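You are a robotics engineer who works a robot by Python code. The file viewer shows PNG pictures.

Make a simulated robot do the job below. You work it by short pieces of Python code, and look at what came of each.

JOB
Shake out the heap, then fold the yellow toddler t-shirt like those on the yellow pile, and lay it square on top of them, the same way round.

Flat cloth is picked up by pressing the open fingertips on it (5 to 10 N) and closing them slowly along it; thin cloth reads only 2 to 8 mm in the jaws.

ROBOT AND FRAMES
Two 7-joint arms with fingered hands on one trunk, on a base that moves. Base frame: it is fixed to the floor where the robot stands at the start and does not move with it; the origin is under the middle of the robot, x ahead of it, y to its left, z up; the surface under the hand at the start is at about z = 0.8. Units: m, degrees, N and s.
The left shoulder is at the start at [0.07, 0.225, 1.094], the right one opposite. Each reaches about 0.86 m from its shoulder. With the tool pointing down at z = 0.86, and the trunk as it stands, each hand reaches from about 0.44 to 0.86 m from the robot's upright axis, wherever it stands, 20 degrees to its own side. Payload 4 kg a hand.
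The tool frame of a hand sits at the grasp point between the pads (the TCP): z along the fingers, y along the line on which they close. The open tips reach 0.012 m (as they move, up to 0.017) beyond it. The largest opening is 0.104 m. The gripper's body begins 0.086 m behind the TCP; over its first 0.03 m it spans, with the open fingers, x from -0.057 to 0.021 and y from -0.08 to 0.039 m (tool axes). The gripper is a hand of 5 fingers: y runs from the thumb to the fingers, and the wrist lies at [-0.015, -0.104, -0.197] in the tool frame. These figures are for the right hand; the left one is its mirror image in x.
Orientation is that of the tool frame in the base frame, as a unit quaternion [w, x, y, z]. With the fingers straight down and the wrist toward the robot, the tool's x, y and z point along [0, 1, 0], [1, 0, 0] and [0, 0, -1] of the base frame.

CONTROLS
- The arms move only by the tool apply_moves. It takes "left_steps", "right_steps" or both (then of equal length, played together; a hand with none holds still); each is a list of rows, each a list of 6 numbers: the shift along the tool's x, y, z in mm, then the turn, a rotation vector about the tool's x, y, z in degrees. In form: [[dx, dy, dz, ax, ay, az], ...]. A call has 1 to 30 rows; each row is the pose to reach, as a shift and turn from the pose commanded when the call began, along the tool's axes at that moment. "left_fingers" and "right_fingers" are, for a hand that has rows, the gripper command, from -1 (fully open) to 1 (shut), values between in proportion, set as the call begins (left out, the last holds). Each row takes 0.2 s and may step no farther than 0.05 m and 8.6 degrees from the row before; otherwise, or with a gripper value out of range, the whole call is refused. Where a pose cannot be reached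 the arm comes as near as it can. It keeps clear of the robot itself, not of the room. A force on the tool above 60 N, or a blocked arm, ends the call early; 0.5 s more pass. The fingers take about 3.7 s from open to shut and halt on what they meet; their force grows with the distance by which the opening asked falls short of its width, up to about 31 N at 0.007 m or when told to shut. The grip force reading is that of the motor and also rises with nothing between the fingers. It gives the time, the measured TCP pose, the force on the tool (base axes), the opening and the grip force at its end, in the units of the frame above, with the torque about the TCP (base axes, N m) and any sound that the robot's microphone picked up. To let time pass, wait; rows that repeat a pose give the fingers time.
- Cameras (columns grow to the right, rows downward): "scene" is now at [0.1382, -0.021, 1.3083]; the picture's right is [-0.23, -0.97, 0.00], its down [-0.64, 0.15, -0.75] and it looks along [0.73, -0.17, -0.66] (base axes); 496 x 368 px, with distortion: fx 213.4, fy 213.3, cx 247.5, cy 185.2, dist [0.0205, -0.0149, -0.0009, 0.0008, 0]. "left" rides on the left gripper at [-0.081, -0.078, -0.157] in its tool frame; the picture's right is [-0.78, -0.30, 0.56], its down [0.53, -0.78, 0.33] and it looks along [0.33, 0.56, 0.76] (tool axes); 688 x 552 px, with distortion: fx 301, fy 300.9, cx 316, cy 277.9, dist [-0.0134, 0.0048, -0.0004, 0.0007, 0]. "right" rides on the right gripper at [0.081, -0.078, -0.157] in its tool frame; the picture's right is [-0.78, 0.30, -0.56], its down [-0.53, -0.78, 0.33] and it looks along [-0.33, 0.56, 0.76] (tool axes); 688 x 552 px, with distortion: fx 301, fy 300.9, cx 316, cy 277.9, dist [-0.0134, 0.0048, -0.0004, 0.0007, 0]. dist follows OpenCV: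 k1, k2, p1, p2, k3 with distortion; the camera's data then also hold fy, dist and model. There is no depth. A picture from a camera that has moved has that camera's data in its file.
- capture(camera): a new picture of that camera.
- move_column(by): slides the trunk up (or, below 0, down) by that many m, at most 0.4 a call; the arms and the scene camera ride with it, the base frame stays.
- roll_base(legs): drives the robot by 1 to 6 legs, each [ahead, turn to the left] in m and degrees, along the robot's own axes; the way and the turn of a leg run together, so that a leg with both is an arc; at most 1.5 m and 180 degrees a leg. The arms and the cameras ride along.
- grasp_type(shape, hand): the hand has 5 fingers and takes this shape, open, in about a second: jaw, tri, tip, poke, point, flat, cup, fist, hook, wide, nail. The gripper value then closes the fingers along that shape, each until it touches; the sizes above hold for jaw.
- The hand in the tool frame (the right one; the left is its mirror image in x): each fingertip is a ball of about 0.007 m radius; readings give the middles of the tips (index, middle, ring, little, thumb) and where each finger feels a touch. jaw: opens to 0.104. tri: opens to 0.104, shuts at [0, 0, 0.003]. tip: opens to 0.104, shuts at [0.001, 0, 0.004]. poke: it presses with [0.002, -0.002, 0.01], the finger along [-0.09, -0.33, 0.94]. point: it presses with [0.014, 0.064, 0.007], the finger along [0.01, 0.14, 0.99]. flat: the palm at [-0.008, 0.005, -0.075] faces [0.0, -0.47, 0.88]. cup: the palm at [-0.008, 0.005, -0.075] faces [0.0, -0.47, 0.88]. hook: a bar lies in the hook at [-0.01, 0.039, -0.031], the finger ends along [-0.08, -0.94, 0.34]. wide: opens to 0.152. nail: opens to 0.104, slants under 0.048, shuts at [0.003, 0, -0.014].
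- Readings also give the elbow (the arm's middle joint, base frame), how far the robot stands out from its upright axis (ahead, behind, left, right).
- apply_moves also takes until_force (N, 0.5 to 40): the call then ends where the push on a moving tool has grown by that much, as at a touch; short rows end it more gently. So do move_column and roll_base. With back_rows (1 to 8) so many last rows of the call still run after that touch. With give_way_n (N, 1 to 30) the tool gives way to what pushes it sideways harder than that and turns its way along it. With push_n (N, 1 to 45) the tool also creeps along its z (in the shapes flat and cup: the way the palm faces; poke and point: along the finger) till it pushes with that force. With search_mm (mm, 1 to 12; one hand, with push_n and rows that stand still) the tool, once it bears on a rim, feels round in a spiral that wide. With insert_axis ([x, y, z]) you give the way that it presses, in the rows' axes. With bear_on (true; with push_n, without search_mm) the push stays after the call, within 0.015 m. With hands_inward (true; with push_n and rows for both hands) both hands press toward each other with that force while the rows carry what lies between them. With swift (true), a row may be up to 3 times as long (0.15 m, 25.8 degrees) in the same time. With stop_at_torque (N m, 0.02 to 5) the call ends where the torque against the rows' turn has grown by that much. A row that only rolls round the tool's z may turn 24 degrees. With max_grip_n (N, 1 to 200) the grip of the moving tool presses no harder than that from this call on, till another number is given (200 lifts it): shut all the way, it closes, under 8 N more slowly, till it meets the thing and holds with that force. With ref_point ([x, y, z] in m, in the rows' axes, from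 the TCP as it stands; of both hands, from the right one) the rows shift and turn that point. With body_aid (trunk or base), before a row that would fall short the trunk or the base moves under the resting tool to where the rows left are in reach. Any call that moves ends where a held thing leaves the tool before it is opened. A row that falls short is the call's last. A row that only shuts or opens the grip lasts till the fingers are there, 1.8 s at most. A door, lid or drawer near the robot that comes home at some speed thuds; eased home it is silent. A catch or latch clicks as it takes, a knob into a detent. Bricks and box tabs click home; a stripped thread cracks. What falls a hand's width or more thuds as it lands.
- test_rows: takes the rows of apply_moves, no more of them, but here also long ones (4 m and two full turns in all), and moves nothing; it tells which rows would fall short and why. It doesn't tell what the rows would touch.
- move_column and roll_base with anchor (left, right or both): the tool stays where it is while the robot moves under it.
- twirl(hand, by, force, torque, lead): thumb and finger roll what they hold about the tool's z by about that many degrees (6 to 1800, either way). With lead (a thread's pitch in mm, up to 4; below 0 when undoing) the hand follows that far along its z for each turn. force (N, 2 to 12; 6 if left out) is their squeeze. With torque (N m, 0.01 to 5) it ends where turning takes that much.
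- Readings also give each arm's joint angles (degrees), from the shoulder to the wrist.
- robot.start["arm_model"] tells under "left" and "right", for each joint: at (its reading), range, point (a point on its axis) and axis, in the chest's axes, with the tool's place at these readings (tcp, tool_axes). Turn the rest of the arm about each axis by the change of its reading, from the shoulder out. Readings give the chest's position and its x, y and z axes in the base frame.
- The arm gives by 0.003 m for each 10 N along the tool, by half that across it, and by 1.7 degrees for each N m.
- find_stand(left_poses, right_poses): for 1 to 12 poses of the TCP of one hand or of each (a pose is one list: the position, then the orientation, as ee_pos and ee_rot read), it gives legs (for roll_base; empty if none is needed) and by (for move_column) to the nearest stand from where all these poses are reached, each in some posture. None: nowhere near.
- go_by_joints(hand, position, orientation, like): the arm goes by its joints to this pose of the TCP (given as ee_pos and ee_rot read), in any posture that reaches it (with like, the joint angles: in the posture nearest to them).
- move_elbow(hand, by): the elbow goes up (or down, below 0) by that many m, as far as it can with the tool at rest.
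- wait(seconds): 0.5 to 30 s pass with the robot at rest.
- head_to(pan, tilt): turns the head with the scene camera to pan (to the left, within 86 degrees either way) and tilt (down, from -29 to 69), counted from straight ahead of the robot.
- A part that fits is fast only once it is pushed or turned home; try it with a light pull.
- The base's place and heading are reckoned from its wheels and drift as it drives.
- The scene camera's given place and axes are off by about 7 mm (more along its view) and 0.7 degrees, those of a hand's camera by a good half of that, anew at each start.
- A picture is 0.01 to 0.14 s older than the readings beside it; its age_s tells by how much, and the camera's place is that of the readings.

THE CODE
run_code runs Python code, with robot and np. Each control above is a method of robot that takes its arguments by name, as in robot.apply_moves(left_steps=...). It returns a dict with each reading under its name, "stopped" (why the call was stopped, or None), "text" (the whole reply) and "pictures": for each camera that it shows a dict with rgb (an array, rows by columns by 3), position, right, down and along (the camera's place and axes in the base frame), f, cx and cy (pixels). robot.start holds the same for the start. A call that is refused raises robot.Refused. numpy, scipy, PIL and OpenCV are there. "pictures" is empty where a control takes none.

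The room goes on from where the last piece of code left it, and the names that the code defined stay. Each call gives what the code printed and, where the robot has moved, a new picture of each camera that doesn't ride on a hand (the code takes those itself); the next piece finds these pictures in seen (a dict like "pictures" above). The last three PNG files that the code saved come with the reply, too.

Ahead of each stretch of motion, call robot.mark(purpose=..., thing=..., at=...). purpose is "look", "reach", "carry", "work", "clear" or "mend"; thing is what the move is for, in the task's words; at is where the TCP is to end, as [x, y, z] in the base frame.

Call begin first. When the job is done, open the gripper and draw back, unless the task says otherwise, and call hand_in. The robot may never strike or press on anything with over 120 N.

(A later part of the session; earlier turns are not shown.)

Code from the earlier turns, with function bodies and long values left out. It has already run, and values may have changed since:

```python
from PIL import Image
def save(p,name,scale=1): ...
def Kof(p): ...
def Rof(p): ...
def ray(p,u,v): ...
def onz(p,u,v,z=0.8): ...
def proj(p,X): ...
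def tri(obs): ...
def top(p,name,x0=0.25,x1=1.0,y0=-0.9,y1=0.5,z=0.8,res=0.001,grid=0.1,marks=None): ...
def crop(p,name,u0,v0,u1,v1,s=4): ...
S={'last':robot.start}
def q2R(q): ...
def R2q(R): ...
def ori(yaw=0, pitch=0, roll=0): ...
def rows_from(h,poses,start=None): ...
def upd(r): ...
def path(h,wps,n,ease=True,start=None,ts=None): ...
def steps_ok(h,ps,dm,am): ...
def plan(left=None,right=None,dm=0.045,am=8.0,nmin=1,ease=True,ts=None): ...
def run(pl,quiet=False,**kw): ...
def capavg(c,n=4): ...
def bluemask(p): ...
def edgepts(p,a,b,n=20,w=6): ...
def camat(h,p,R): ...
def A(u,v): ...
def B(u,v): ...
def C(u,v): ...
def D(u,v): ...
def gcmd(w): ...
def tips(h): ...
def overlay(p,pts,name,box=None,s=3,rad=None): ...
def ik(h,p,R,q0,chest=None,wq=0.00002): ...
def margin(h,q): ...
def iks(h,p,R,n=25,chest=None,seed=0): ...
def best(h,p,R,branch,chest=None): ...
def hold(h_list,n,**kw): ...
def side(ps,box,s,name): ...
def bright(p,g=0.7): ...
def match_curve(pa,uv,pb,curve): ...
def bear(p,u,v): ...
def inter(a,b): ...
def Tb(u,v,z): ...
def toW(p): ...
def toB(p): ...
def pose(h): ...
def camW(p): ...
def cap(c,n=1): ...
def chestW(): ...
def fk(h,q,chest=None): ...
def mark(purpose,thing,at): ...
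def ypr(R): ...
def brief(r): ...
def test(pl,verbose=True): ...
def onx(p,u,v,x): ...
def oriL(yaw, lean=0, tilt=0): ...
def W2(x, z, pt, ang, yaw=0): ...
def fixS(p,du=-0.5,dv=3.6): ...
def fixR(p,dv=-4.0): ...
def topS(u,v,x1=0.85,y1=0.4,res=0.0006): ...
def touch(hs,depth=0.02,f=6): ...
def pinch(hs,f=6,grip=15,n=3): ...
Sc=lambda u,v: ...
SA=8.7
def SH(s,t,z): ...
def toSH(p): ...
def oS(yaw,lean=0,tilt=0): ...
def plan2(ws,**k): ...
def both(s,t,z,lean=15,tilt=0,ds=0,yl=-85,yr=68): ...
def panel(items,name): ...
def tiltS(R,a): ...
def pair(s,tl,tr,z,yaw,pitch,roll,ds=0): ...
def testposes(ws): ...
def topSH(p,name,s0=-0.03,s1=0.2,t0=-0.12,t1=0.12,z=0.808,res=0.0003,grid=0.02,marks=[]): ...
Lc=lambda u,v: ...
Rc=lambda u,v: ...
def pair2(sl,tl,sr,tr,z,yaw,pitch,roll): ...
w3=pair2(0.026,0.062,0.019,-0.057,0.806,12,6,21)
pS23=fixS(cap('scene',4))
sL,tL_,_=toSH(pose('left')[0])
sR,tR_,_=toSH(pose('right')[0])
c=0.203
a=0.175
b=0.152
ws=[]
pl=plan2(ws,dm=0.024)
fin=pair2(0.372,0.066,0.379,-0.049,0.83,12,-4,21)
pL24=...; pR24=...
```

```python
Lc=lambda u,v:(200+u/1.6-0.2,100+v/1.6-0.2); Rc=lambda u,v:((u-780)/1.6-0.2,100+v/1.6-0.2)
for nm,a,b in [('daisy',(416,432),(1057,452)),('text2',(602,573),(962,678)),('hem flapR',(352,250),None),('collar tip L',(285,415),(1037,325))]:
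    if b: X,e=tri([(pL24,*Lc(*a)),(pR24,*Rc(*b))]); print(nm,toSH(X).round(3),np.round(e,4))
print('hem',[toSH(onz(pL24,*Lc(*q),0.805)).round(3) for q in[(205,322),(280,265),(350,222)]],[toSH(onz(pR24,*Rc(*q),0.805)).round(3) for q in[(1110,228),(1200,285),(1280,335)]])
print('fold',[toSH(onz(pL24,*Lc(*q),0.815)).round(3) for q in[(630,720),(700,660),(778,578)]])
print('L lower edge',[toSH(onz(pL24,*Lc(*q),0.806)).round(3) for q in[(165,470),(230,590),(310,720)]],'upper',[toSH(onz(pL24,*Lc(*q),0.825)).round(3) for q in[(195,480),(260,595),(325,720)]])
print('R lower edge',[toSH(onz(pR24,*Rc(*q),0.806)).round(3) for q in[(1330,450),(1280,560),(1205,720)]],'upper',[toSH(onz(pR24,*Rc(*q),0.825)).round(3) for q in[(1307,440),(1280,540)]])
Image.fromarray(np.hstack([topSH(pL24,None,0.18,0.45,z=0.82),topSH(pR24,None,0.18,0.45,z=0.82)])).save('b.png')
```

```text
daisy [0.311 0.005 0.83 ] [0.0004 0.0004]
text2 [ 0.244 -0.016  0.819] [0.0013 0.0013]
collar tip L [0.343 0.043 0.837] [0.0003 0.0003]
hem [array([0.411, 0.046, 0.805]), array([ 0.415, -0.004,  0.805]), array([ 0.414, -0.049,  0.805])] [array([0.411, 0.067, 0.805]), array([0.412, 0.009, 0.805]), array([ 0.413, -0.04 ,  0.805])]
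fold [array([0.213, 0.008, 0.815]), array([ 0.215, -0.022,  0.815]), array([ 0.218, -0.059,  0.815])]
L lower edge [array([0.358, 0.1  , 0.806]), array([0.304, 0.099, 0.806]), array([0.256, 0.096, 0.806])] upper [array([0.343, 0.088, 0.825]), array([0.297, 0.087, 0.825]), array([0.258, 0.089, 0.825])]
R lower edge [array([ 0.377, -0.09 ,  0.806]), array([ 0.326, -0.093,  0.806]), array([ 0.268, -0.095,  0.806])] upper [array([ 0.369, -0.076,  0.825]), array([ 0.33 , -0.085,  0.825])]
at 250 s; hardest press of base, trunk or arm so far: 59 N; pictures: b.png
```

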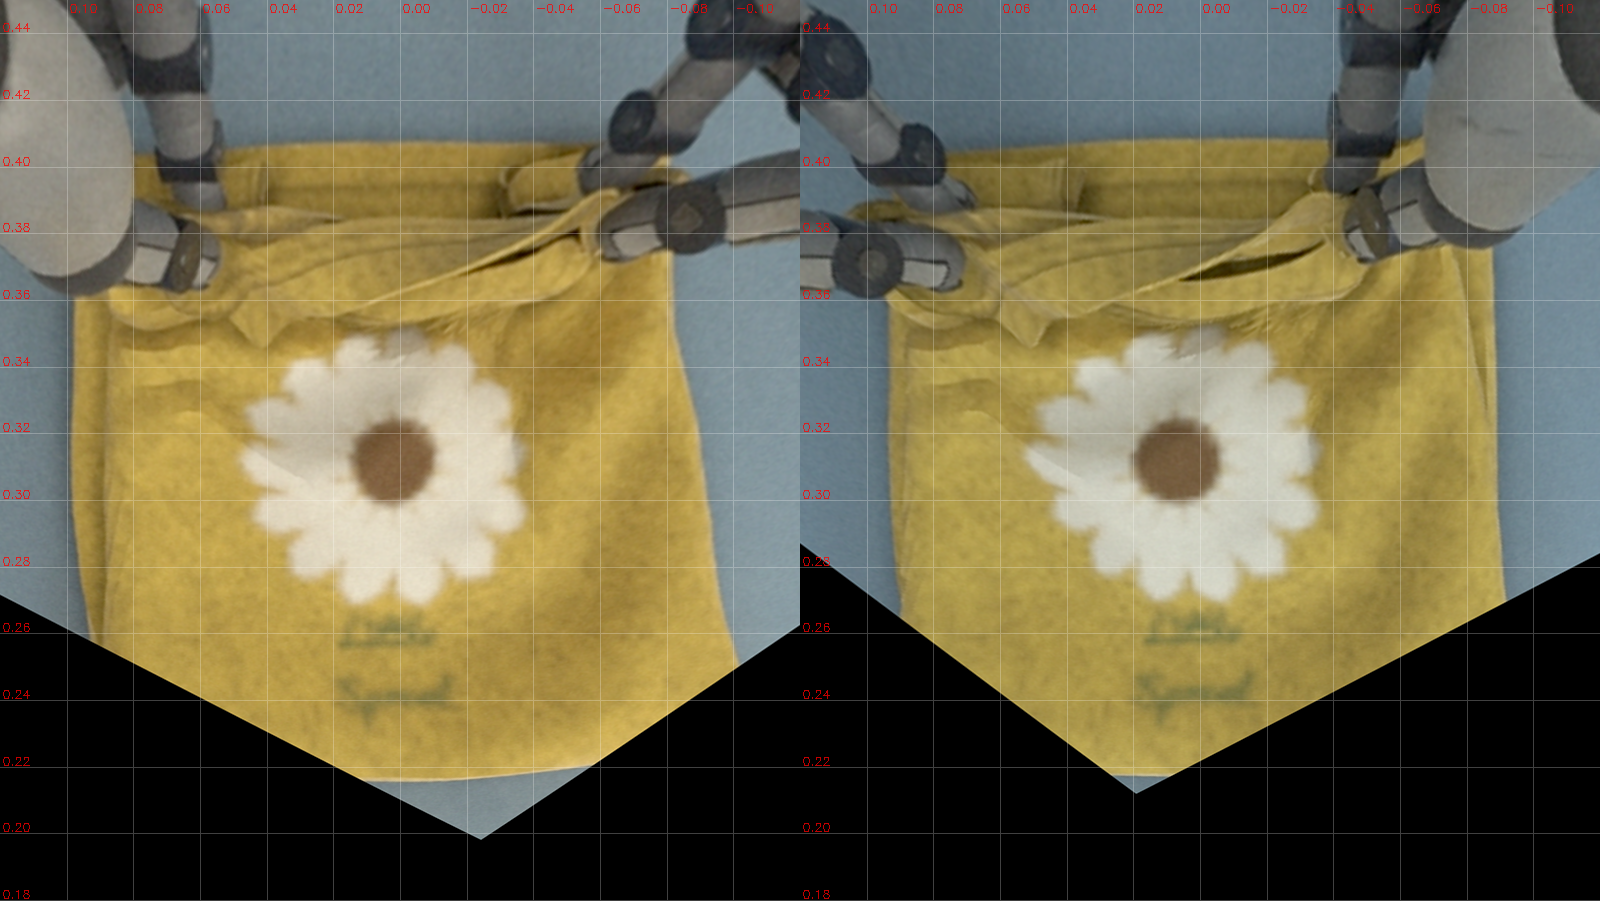

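```python
ws=[pair2(0.369,0.067,0.375,-0.051,0.829,12,-6,21)]
pl=plan2(ws,dm=0.009)
if test(pl):
    r=run(pl)
    mark('clear','shoulders of the yellow t-shirt',ws[0][1][0])
    r=hold(['left','right'],2,left_fingers=gcmd(0.02),right_fingers=gcmd(0.02)); brief(r)
    pL25=cap('left'); pR25=fixR(cap('right'))
    panel([(pL25,(220,170,560,460),2.2),(pR25,(80,170,420,460),2.2)],'a.png')
```

```text
4 rows: ['every row is in reach']
t 251.1 stopped None
  left [0.67   0.1054 0.8292] [ -3.2  -6.3 -20.9] F [0.8 0.5 1.1] w 0.0 gap 0.0106 g 17.7 elb [0.34 0.36 1.1 ] j [ 67  30 -86  67  68 -40  47]
  right [ 0.6945 -0.0111  0.83  ] [20.8 -5.9 21.1] F [-0.8  1.1  2.3] w 0.0 gap 0.0114 g 8.0 elb [ 0.38 -0.26  1.09] j [ 68   8 -79  38  87 -43   9]
t 252.6 stopped None
  left [0.6701 0.1055 0.8288] [ -3.2  -6.4 -20.8] F [0.5 0.8 0.3] w 0.0196 gap 0.0241 g 0.0 elb [0.34 0.36 1.1 ] j [ 67  30 -86  67  68 -40  47]
  right [ 0.6945 -0.011   0.8295] [20.8 -5.9 21. ] F [-1.2  1.1  1. ] w 0.0192 gap 0.0102 g 9.6 elb [ 0.38 -0.26  1.09] j [ 68   8 -79  38  87 -43   9]
at 253 s; hardest press of base, trunk or arm so far: 59 N; pictures: scene, a.png
```

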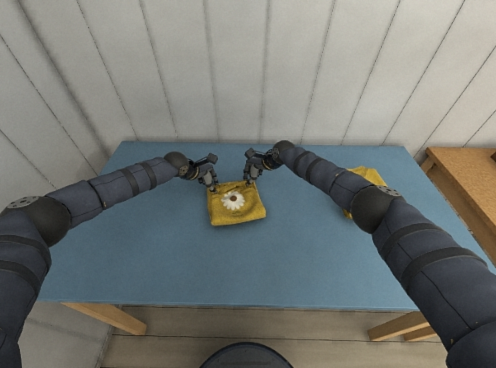

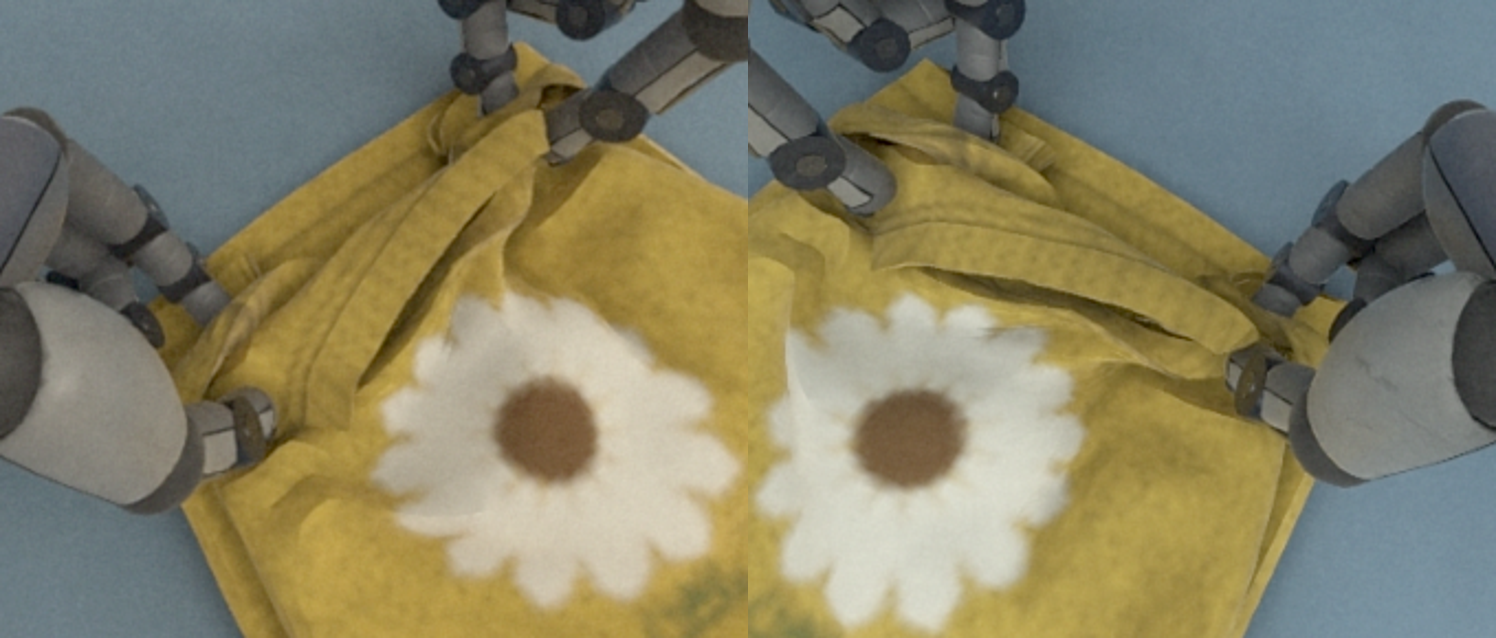

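```python
ws=[pair2(0.369,0.067,0.375,-0.051,0.845,12,-5,21),pair2(0.355,0.068,0.36,-0.053,0.875,12,0,21)]
mark('clear','shoulders of the yellow t-shirt',ws[-1][1][0])
r=run(plan2(ws,dm=0.012),left_fingers=gcmd(0.03),right_fingers=gcmd(0.03))
pL26=cap('left',2); pR26=fixR(cap('right',2))
panel([(pL26,(220,170,560,460),2.2),(pR26,(80,170,420,460),2.2)],'a.png')
Image.fromarray(np.hstack([topSH(pL26,None,0.2,0.45,z=0.825),topSH(pR26,None,0.2,0.45,z=0.825)])).save('b.png')
```

```text
t 254.2 stopped None
  left [0.6561 0.1039 0.8757] [ -3.5  -0.1 -21. ] F [ 0.1  0.6 -0.4] w 0.0294 gap 0.0323 g 0.1 elb [0.33 0.4  1.12] j [ 69  36 -86  81  57 -40  59]
  right [ 0.68   -0.0151  0.875 ] [20.7 -0.2 21. ] F [0.3 0.6 0.2] w 0.0294 gap 0.0316 g 0.1 elb [ 0.37 -0.32  1.11] j [ 70  18 -84  59  79 -39  25]
at 254 s; hardest press of base, trunk or arm so far: 59 N; pictures: scene, a.png, b.png
```

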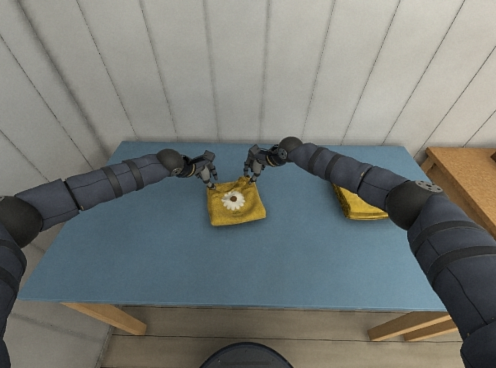

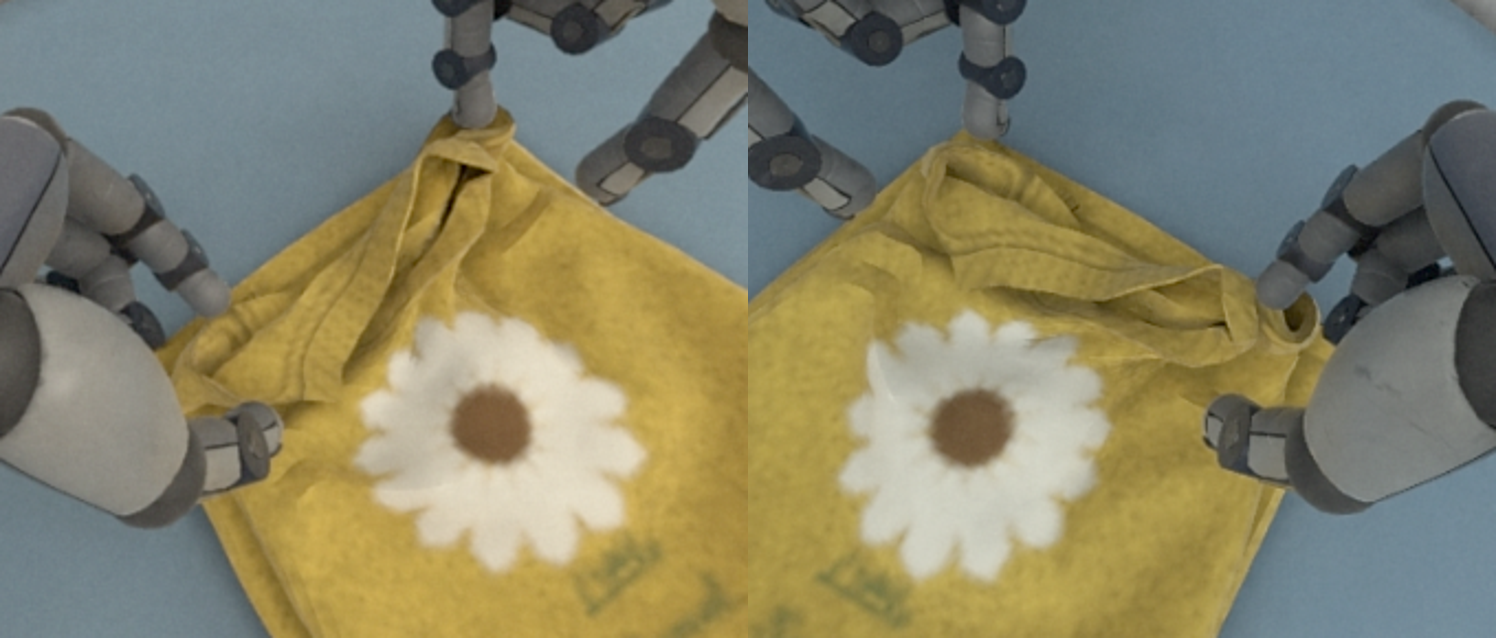

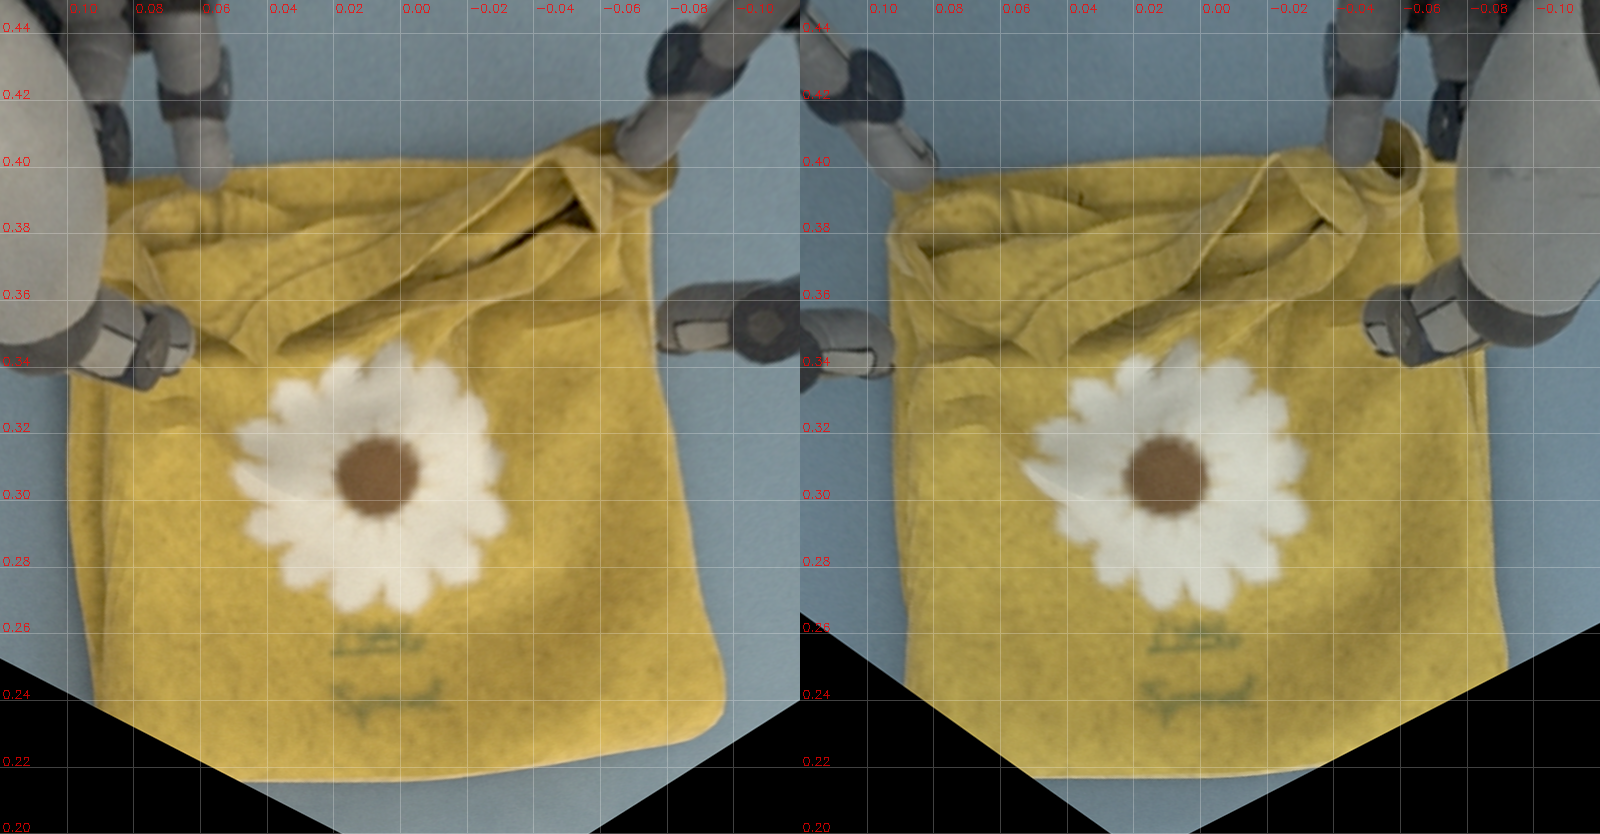

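```python
import inspect
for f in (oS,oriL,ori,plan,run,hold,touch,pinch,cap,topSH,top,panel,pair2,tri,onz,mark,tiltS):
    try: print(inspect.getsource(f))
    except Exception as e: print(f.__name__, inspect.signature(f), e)
print(pose('left'),pose('right'))
ps=cap('scene',4); pl_=cap('left',4); pr_=cap('right',4)
save(pl_['rgb'],'l.png'); save(pr_['rgb'],'r.png'); save(ps['rgb'],'s.png')
```

```text
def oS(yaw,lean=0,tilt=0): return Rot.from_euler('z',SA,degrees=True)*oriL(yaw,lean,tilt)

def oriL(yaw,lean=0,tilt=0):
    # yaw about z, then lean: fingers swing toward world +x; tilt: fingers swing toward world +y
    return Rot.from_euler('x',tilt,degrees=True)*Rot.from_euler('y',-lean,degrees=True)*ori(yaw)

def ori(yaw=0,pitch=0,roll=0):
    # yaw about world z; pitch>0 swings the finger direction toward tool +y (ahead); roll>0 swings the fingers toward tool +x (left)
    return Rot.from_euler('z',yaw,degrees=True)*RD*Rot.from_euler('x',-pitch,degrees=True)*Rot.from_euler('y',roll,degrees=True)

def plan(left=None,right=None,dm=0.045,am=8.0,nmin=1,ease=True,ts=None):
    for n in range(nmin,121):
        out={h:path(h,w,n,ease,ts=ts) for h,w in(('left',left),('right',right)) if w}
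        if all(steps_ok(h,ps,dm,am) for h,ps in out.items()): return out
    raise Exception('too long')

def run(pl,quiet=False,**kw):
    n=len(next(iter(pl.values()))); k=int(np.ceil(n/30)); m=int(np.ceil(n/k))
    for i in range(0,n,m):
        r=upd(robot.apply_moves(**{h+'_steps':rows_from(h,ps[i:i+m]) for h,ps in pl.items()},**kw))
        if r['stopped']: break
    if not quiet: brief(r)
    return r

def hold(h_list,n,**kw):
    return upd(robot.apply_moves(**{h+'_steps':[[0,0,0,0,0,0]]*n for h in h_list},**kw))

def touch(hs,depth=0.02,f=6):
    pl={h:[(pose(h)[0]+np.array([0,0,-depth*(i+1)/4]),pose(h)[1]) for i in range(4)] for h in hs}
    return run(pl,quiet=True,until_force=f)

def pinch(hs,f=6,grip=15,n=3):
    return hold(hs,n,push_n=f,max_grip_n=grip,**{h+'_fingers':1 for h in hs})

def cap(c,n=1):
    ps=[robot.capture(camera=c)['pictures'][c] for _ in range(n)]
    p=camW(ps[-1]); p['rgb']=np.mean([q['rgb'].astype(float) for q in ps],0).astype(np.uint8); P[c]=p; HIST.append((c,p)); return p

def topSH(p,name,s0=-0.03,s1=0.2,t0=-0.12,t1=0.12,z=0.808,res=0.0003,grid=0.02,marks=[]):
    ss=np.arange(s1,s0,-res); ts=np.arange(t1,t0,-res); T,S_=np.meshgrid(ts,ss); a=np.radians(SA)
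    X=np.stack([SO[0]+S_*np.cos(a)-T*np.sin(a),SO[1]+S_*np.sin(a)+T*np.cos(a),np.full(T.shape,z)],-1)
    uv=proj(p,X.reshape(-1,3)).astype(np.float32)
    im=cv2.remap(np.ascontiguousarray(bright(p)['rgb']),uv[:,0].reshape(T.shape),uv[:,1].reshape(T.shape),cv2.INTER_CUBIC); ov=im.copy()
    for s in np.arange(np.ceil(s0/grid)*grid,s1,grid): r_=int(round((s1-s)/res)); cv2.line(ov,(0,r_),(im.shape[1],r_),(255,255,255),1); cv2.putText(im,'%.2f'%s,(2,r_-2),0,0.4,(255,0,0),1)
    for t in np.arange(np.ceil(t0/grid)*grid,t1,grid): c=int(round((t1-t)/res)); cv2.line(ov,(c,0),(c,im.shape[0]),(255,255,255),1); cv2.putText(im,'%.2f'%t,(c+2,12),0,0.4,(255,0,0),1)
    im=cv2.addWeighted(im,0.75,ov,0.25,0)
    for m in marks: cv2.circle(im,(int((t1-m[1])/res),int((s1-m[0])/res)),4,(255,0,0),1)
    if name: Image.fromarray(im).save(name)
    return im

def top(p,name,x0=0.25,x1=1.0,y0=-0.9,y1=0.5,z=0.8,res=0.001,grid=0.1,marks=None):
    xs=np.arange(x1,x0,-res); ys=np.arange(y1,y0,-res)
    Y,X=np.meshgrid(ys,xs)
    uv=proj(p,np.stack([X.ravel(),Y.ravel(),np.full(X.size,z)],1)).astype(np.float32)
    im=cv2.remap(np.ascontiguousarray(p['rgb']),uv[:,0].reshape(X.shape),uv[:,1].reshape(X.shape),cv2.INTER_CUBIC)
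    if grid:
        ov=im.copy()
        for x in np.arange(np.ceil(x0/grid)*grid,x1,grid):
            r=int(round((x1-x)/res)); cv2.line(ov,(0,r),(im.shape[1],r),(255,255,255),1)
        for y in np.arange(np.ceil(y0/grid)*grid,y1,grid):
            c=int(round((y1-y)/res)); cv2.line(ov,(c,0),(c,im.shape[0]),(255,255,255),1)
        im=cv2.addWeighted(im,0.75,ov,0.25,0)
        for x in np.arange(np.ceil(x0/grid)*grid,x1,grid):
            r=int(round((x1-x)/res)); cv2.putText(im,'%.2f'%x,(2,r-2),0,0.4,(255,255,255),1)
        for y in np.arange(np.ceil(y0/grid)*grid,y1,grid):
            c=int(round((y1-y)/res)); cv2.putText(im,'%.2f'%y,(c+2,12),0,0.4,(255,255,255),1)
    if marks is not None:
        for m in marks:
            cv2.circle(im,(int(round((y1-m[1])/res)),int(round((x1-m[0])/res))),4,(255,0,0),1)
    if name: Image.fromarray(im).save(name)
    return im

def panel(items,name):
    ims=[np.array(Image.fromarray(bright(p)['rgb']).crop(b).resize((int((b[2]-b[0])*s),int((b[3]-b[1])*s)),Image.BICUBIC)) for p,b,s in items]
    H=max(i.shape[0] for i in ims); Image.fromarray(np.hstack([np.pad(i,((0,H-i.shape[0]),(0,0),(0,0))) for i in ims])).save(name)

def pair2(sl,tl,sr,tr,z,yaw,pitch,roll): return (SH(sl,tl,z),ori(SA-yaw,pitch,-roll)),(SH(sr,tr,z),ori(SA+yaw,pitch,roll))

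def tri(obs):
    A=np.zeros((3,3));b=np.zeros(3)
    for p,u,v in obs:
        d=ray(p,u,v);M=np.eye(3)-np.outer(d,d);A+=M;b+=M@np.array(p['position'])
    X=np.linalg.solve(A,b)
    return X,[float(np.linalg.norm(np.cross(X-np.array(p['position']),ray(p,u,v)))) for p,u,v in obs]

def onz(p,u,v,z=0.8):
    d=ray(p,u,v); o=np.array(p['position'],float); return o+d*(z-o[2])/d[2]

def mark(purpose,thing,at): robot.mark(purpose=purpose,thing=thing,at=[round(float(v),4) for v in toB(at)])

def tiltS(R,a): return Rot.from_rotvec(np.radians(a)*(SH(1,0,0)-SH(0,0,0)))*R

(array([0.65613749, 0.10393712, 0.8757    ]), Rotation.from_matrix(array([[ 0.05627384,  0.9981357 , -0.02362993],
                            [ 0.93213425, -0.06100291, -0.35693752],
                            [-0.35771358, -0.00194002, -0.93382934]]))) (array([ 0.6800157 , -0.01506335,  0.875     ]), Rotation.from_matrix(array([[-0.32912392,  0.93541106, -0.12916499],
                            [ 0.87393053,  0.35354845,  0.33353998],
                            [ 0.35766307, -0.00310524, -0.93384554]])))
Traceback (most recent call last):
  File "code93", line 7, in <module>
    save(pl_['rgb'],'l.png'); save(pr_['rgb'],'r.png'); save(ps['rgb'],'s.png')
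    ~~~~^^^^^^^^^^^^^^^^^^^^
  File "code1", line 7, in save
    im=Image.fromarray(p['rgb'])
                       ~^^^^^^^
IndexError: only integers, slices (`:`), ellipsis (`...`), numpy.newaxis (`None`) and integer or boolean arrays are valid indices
at 254 s; hardest press of base, trunk or arm so far: 59 N; pictures: none, as the robot has not moved
```

```python
Image.fromarray(bright(pl_)['rgb']).resize((1032,828),Image.BICUBIC).save('l.png')
Image.fromarray(bright(pr_)['rgb']).resize((1032,828),Image.BICUBIC).save('r.png')
Image.fromarray(bright(ps)['rgb']).resize((992,736),Image.BICUBIC).save('s.png')
print(tips('left'),tips('right'))
```

```text
[[0.67792611 0.10156013 0.87209503]
 [0.65424983 0.12912948 0.91644889]
 [0.65246683 0.1474191  0.91881964]
 [0.65079328 0.16097023 0.92032167]
 [0.63303071 0.10463446 0.87248432]] [[ 0.69981557 -0.00638807  0.87118363]
 [ 0.68487134 -0.03914736  0.91594878]
 [ 0.68934519 -0.0577545   0.91800042]
 [ 0.69268011 -0.07052172  0.91983249]
 [ 0.65837644 -0.0226006   0.87294512]]
at 254 s; hardest press of base, trunk or arm so far: 59 N; pictures: l.png, r.png, s.png
```

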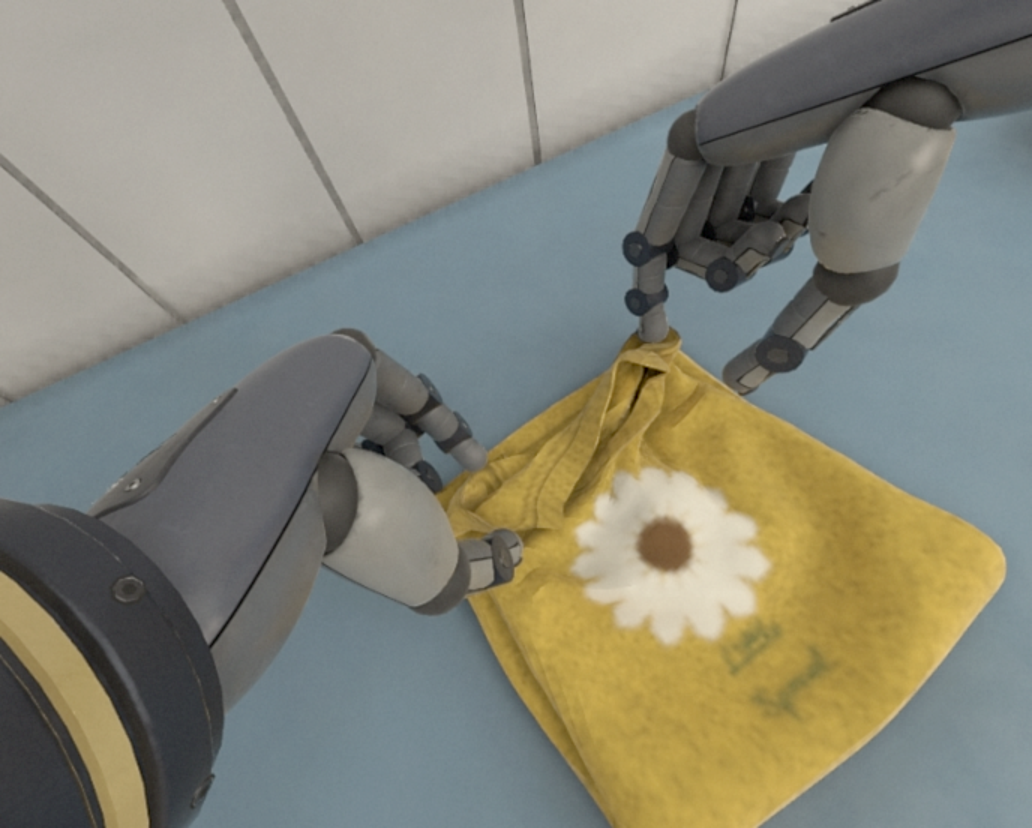

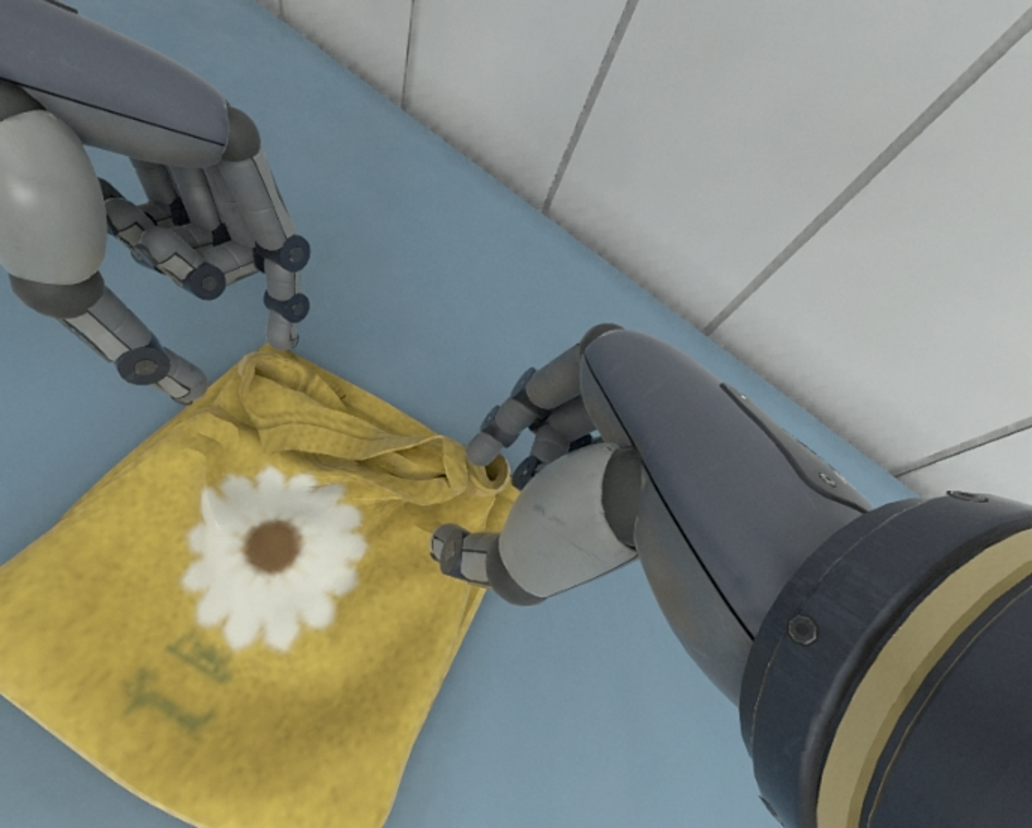

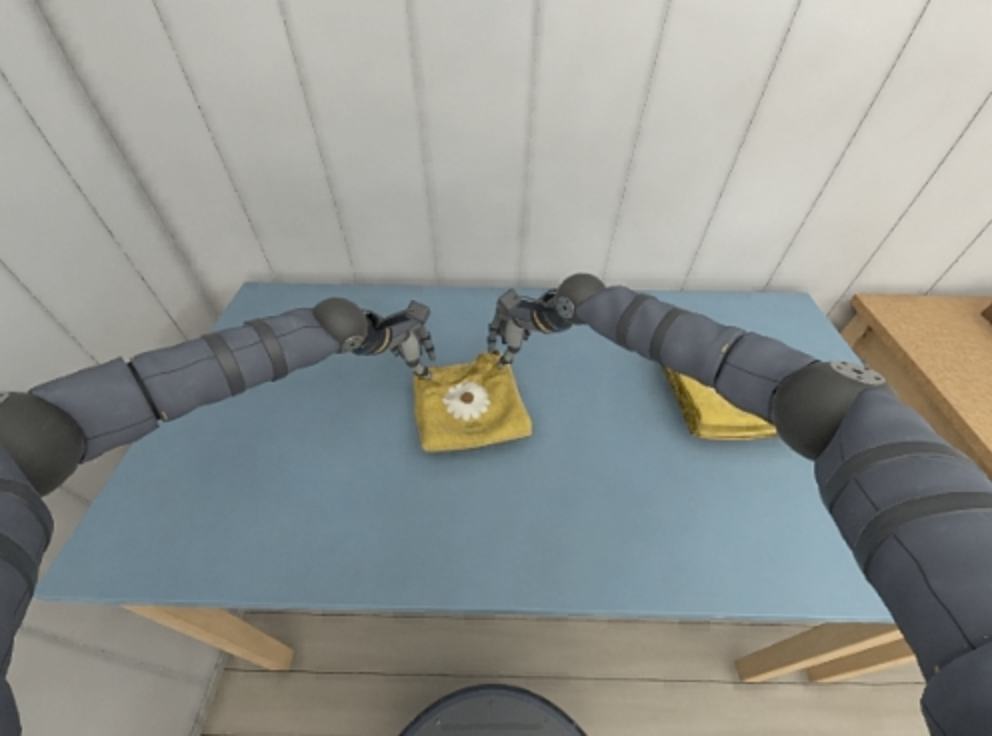

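```python
panel([(pl_,(280,200,480,380),5)],'a.png')
panel([(pr_,(110,210,360,370),4)],'b.png')
prf=fixR(pr_)
a=topSH(pl_,None,0.19,0.45,-0.13,0.13,z=0.828,res=0.0005)
b=topSH(prf,None,0.19,0.45,-0.13,0.13,z=0.828,res=0.0005)
Image.fromarray(np.hstack([a,b])).save('c.png')
for h in('left','right'): print([np.round(toSH(t),3) for t in tips(h)[[0,4]]])
```

```text
[array([0.376, 0.062, 0.872]), array([0.332, 0.072, 0.872])]
[array([ 0.381, -0.048,  0.871]), array([ 0.338, -0.057,  0.873])]
at 254 s; hardest press of base, trunk or arm so far: 59 N; pictures: a.png, b.png, c.png
```

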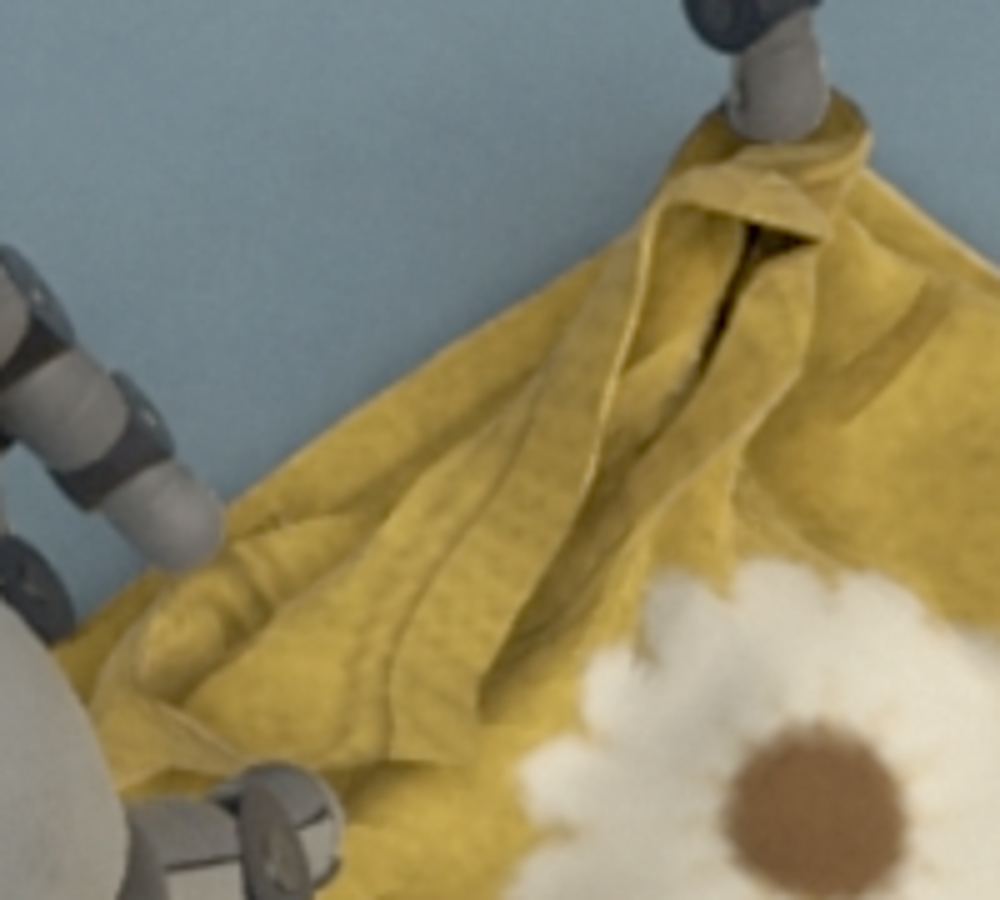

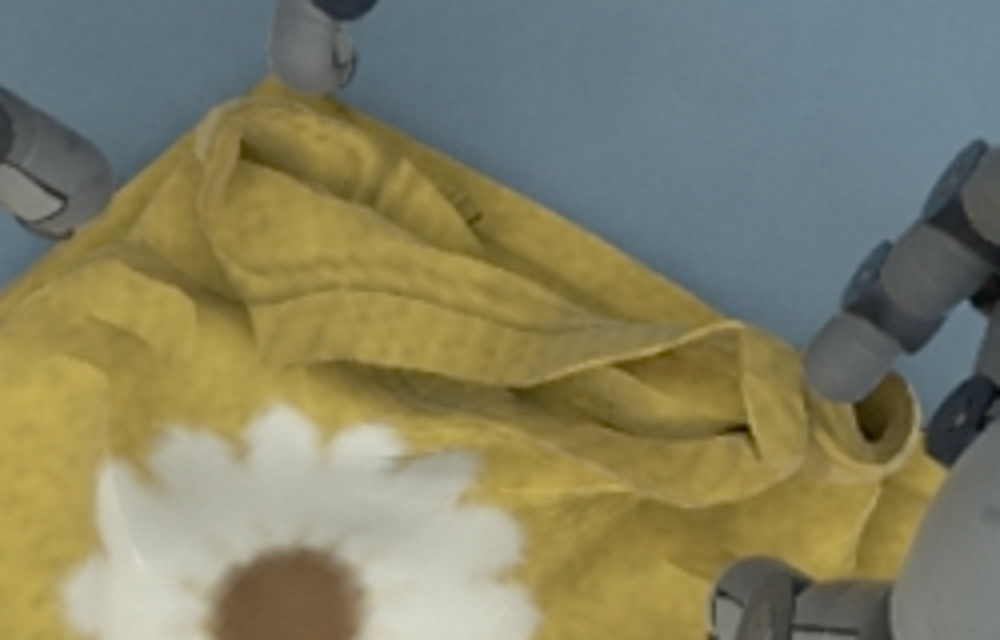

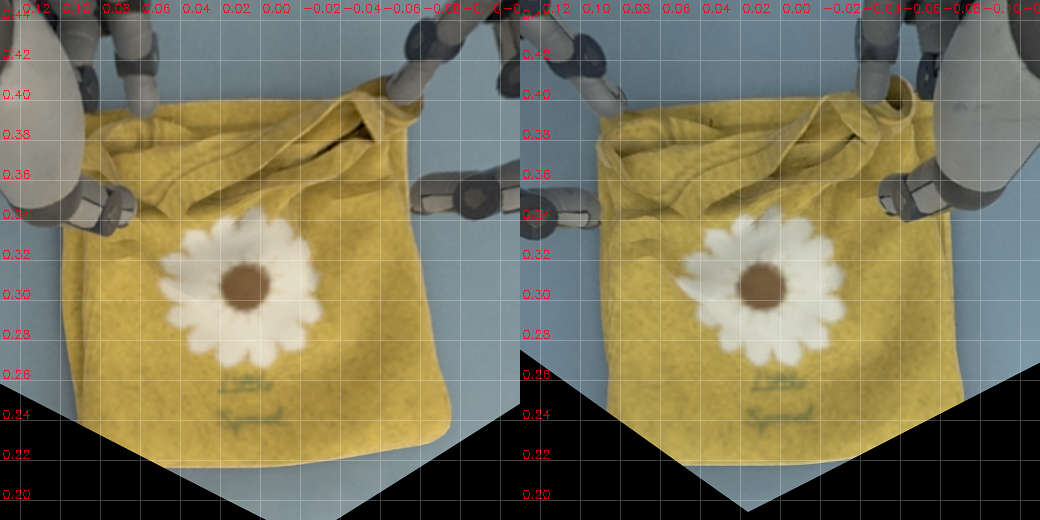

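```python
def T2(ul,vl,ur,vr):
    X,e=tri([(pl_,280+ul/5,200+vl/5),(prf,110+ur/4,210+vr/4)]); return np.round(toSH(X),3),np.round(e,4)
print('tube',T2(840,95,890,372)); print('Lcollar',T2(478,765,268,368)); print('seam',T2(388,760,250,303)); print('Rcollar',T2(828,238,765,462)); print('petal',T2(525,780,282,405)); print('crest',T2(282,520,478,215))
thT={h:pose(h)[1].inv().apply(tips(h)[4]-pose(h)[0]) for h in('left','right')}
ixT={h:pose(h)[1].inv().apply(tips(h)[0]-pose(h)[0]) for h in('left','right')}
print(thT,ixT)
def thp(h,s,t,z,R): return (SH(s,t,z)-R.apply(thT[h]),R)
def Rl(p,y=8,r=20): return ori(SA-y,p,-r)
def Rr(p,y=8,r=20): return ori(SA+y,p,r)
WL=[thp('left',0.318,0.062,0.858,Rl(18)),thp('left',0.320,0.056,0.827,Rl(30))]
WR=[thp('right',0.318,-0.054,0.864,Rr(18)),thp('right',0.325,-0.050,0.836,Rr(30))]
WL2=[thp('left',0.37,0.057,0.829,Rl(30)),thp('left',0.425,0.058,0.828,Rl(30))]
WR2=[thp('right',0.375,-0.05,0.835,Rr(30)),thp('right',0.428,-0.05,0.829,Rr(30))]
pl=plan(left=WL+WL2,right=WR+WR2); print(len(pl['left'])); print(test(pl))
for h,w in(('left',WL[-1]),('left',WL2[-1]),('right',WR[-1]),('right',WR2[-1])): print(h,best(h,w[0],w[1],'nat'), np.round(toSH(w[0]+w[1].apply(ixT[h])),3))
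```

```text
tube (array([ 0.381, -0.055,  0.87 ]), array([0.0044, 0.0044]))
Lcollar (array([0.338, 0.042, 0.83 ]), array([0.0007, 0.0007]))
seam (array([0.345, 0.052, 0.833]), array([0.0007, 0.0007]))
Rcollar (array([ 0.367, -0.045,  0.852]), array([0.0004, 0.0004]))
petal (array([0.334, 0.037, 0.825]), array([0.0013, 0.0013]))
crest (array([0.4  , 0.042, 0.809]), array([0., 0.]))
{'left': array([ 0.0005, -0.0231,  0.0033]), 'right': array([-0.0002, -0.0229,  0.0022])} {'left': array([0.0003, 0.0219, 0.0037]), 'right': array([-0.0003,  0.0216,  0.0039])}
8
8 rows: ['every row is in reach']
True
left (array([ 20.,  21., -35.,  91.,  -3., -31.,  53.]), 0.0, 44) [0.359 0.05  0.849]
left (array([ 37.,  17., -38.,  64.,  12., -20.,  42.]), 0.0, 40) [0.464 0.052 0.85 ]
right (array([ 33.,  17., -44.,  77.,  29., -23.,  23.]), 0.0, 40) [ 0.364 -0.044  0.857]
right (array([ 51.,   3., -47.,  38.,  81., -13., -29.]), 0.0, 26) [ 0.467 -0.044  0.85 ]
at 254 s; hardest press of base, trunk or arm so far: 59 N; pictures: scene
```

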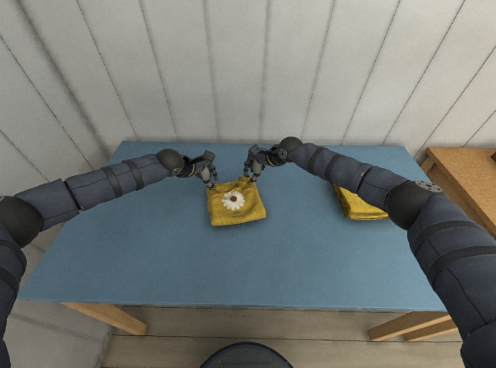

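```python
WL=[thp('left',0.319,0.062,0.856,Rl(17)),thp('left',0.321,0.056,0.827,Rl(30))]
WR=[thp('right',0.339,-0.054,0.858,Rr(17,10)),thp('right',0.342,-0.051,0.841,Rr(32))]
pl=plan(left=WL,right=WR,nmin=6,ts=[0.5,1]); test(pl)
mark('work','collar of the yellow toddler t-shirt',thp('left',0.425,0.058,0.828,Rl(30))[0])
r=run(pl)
pl_=cap('left',3); pr_=cap('right',3); prf=fixR(pr_)
panel([(pl_,(230,180,530,450),2.2),(pr_,(110,180,410,450),2.2)],'a.png')
for h in('left','right'): print([np.round(toSH(t),3) for t in tips(h)[[0,4]]])
```

```text
6 rows: ['every row is in reach']
t 256.1 stopped None
  left [0.6439 0.0878 0.8404] [  0.9  29.9 -20.3] F [1.2 1.4 0.3] w 0.0294 gap 0.0323 g 0.0 elb [0.26 0.4  1.01] j [ 42  36 -71  90 -18 -36  98]
  right [ 0.6799 -0.0104  0.8545] [16.9 31.7 19.9] F [1.1 0.1 0.9] w 0.0294 gap 0.0316 g 0.1 elb [ 0.29 -0.34  1.  ] j [ 44  22 -63  74  12 -16  56]
[array([0.36 , 0.05 , 0.848]), array([0.322, 0.056, 0.826])]
[array([ 0.381, -0.045,  0.863]), array([ 0.342, -0.051,  0.841])]
at 256 s; hardest press of base, trunk or arm so far: 59 N; pictures: scene, a.png
```

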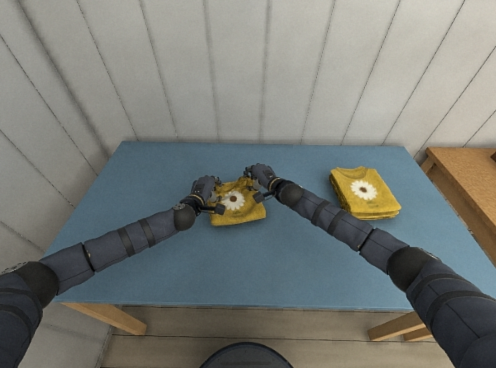

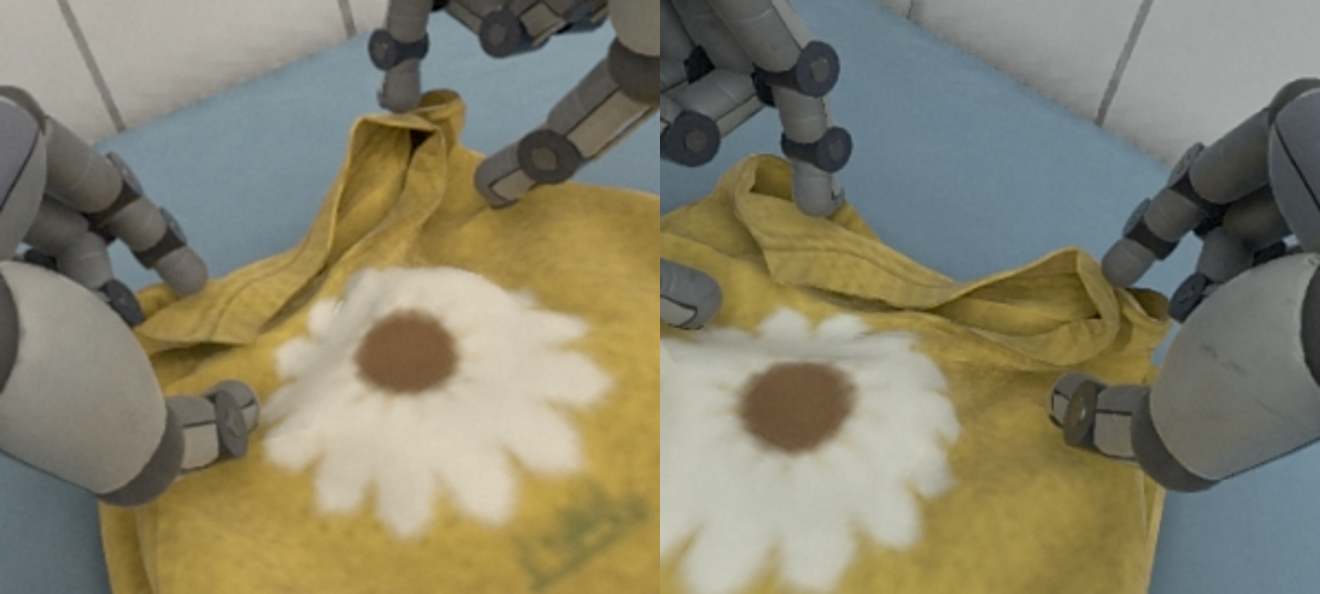

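```python
WL2=[thp('left',0.35,0.057,0.827,Rl(30)),thp('left',0.385,0.058,0.830,Rl(28)),thp('left',0.418,0.059,0.828,Rl(25))]
WR2=[thp('right',0.368,-0.051,0.840,Rr(32)),thp('right',0.395,-0.052,0.835,Rr(29)),thp('right',0.422,-0.053,0.829,Rr(25))]
pl=plan(left=WL2,right=WR2,nmin=9,ts=[0.33,0.67,1]); test(pl)
r=run(pl)
pl_=cap('left',3); pr_=cap('right',3); prf=fixR(pr_)
panel([(pl_,(200,180,560,550),1.9),(pr_,(70,180,430,550),1.9)],'a.png')
for h in('left','right'): print([np.round(toSH(t),3) for t in tips(h)[[0,4]]])
```

```text
9 rows: ['every row is in reach']
t 258.4 stopped None
  left [0.7399 0.1056 0.8411] [  0.5  25.4 -20. ] F [0.1 0.6 0.6] w 0.0294 gap 0.0323 g 0.0 elb [0.33 0.35 1.06] j [ 56  28 -79  65   1 -22  91]
  right [ 7.602e-01 -8.000e-04  8.409e-01] [16.4 25.3 20.1] F [-0.5  0.9  1.1] w 0.0294 gap 0.0316 g 0.0 elb [ 0.38 -0.26  1.1 ] j [  69    9 -103   39   44    1   64]
[array([0.459, 0.053, 0.847]), array([0.418, 0.059, 0.828])]
[array([ 0.462, -0.047,  0.847]), array([ 0.422, -0.053,  0.829])]
at 258 s; hardest press of base, trunk or arm so far: 59 N; pictures: scene, a.png
```

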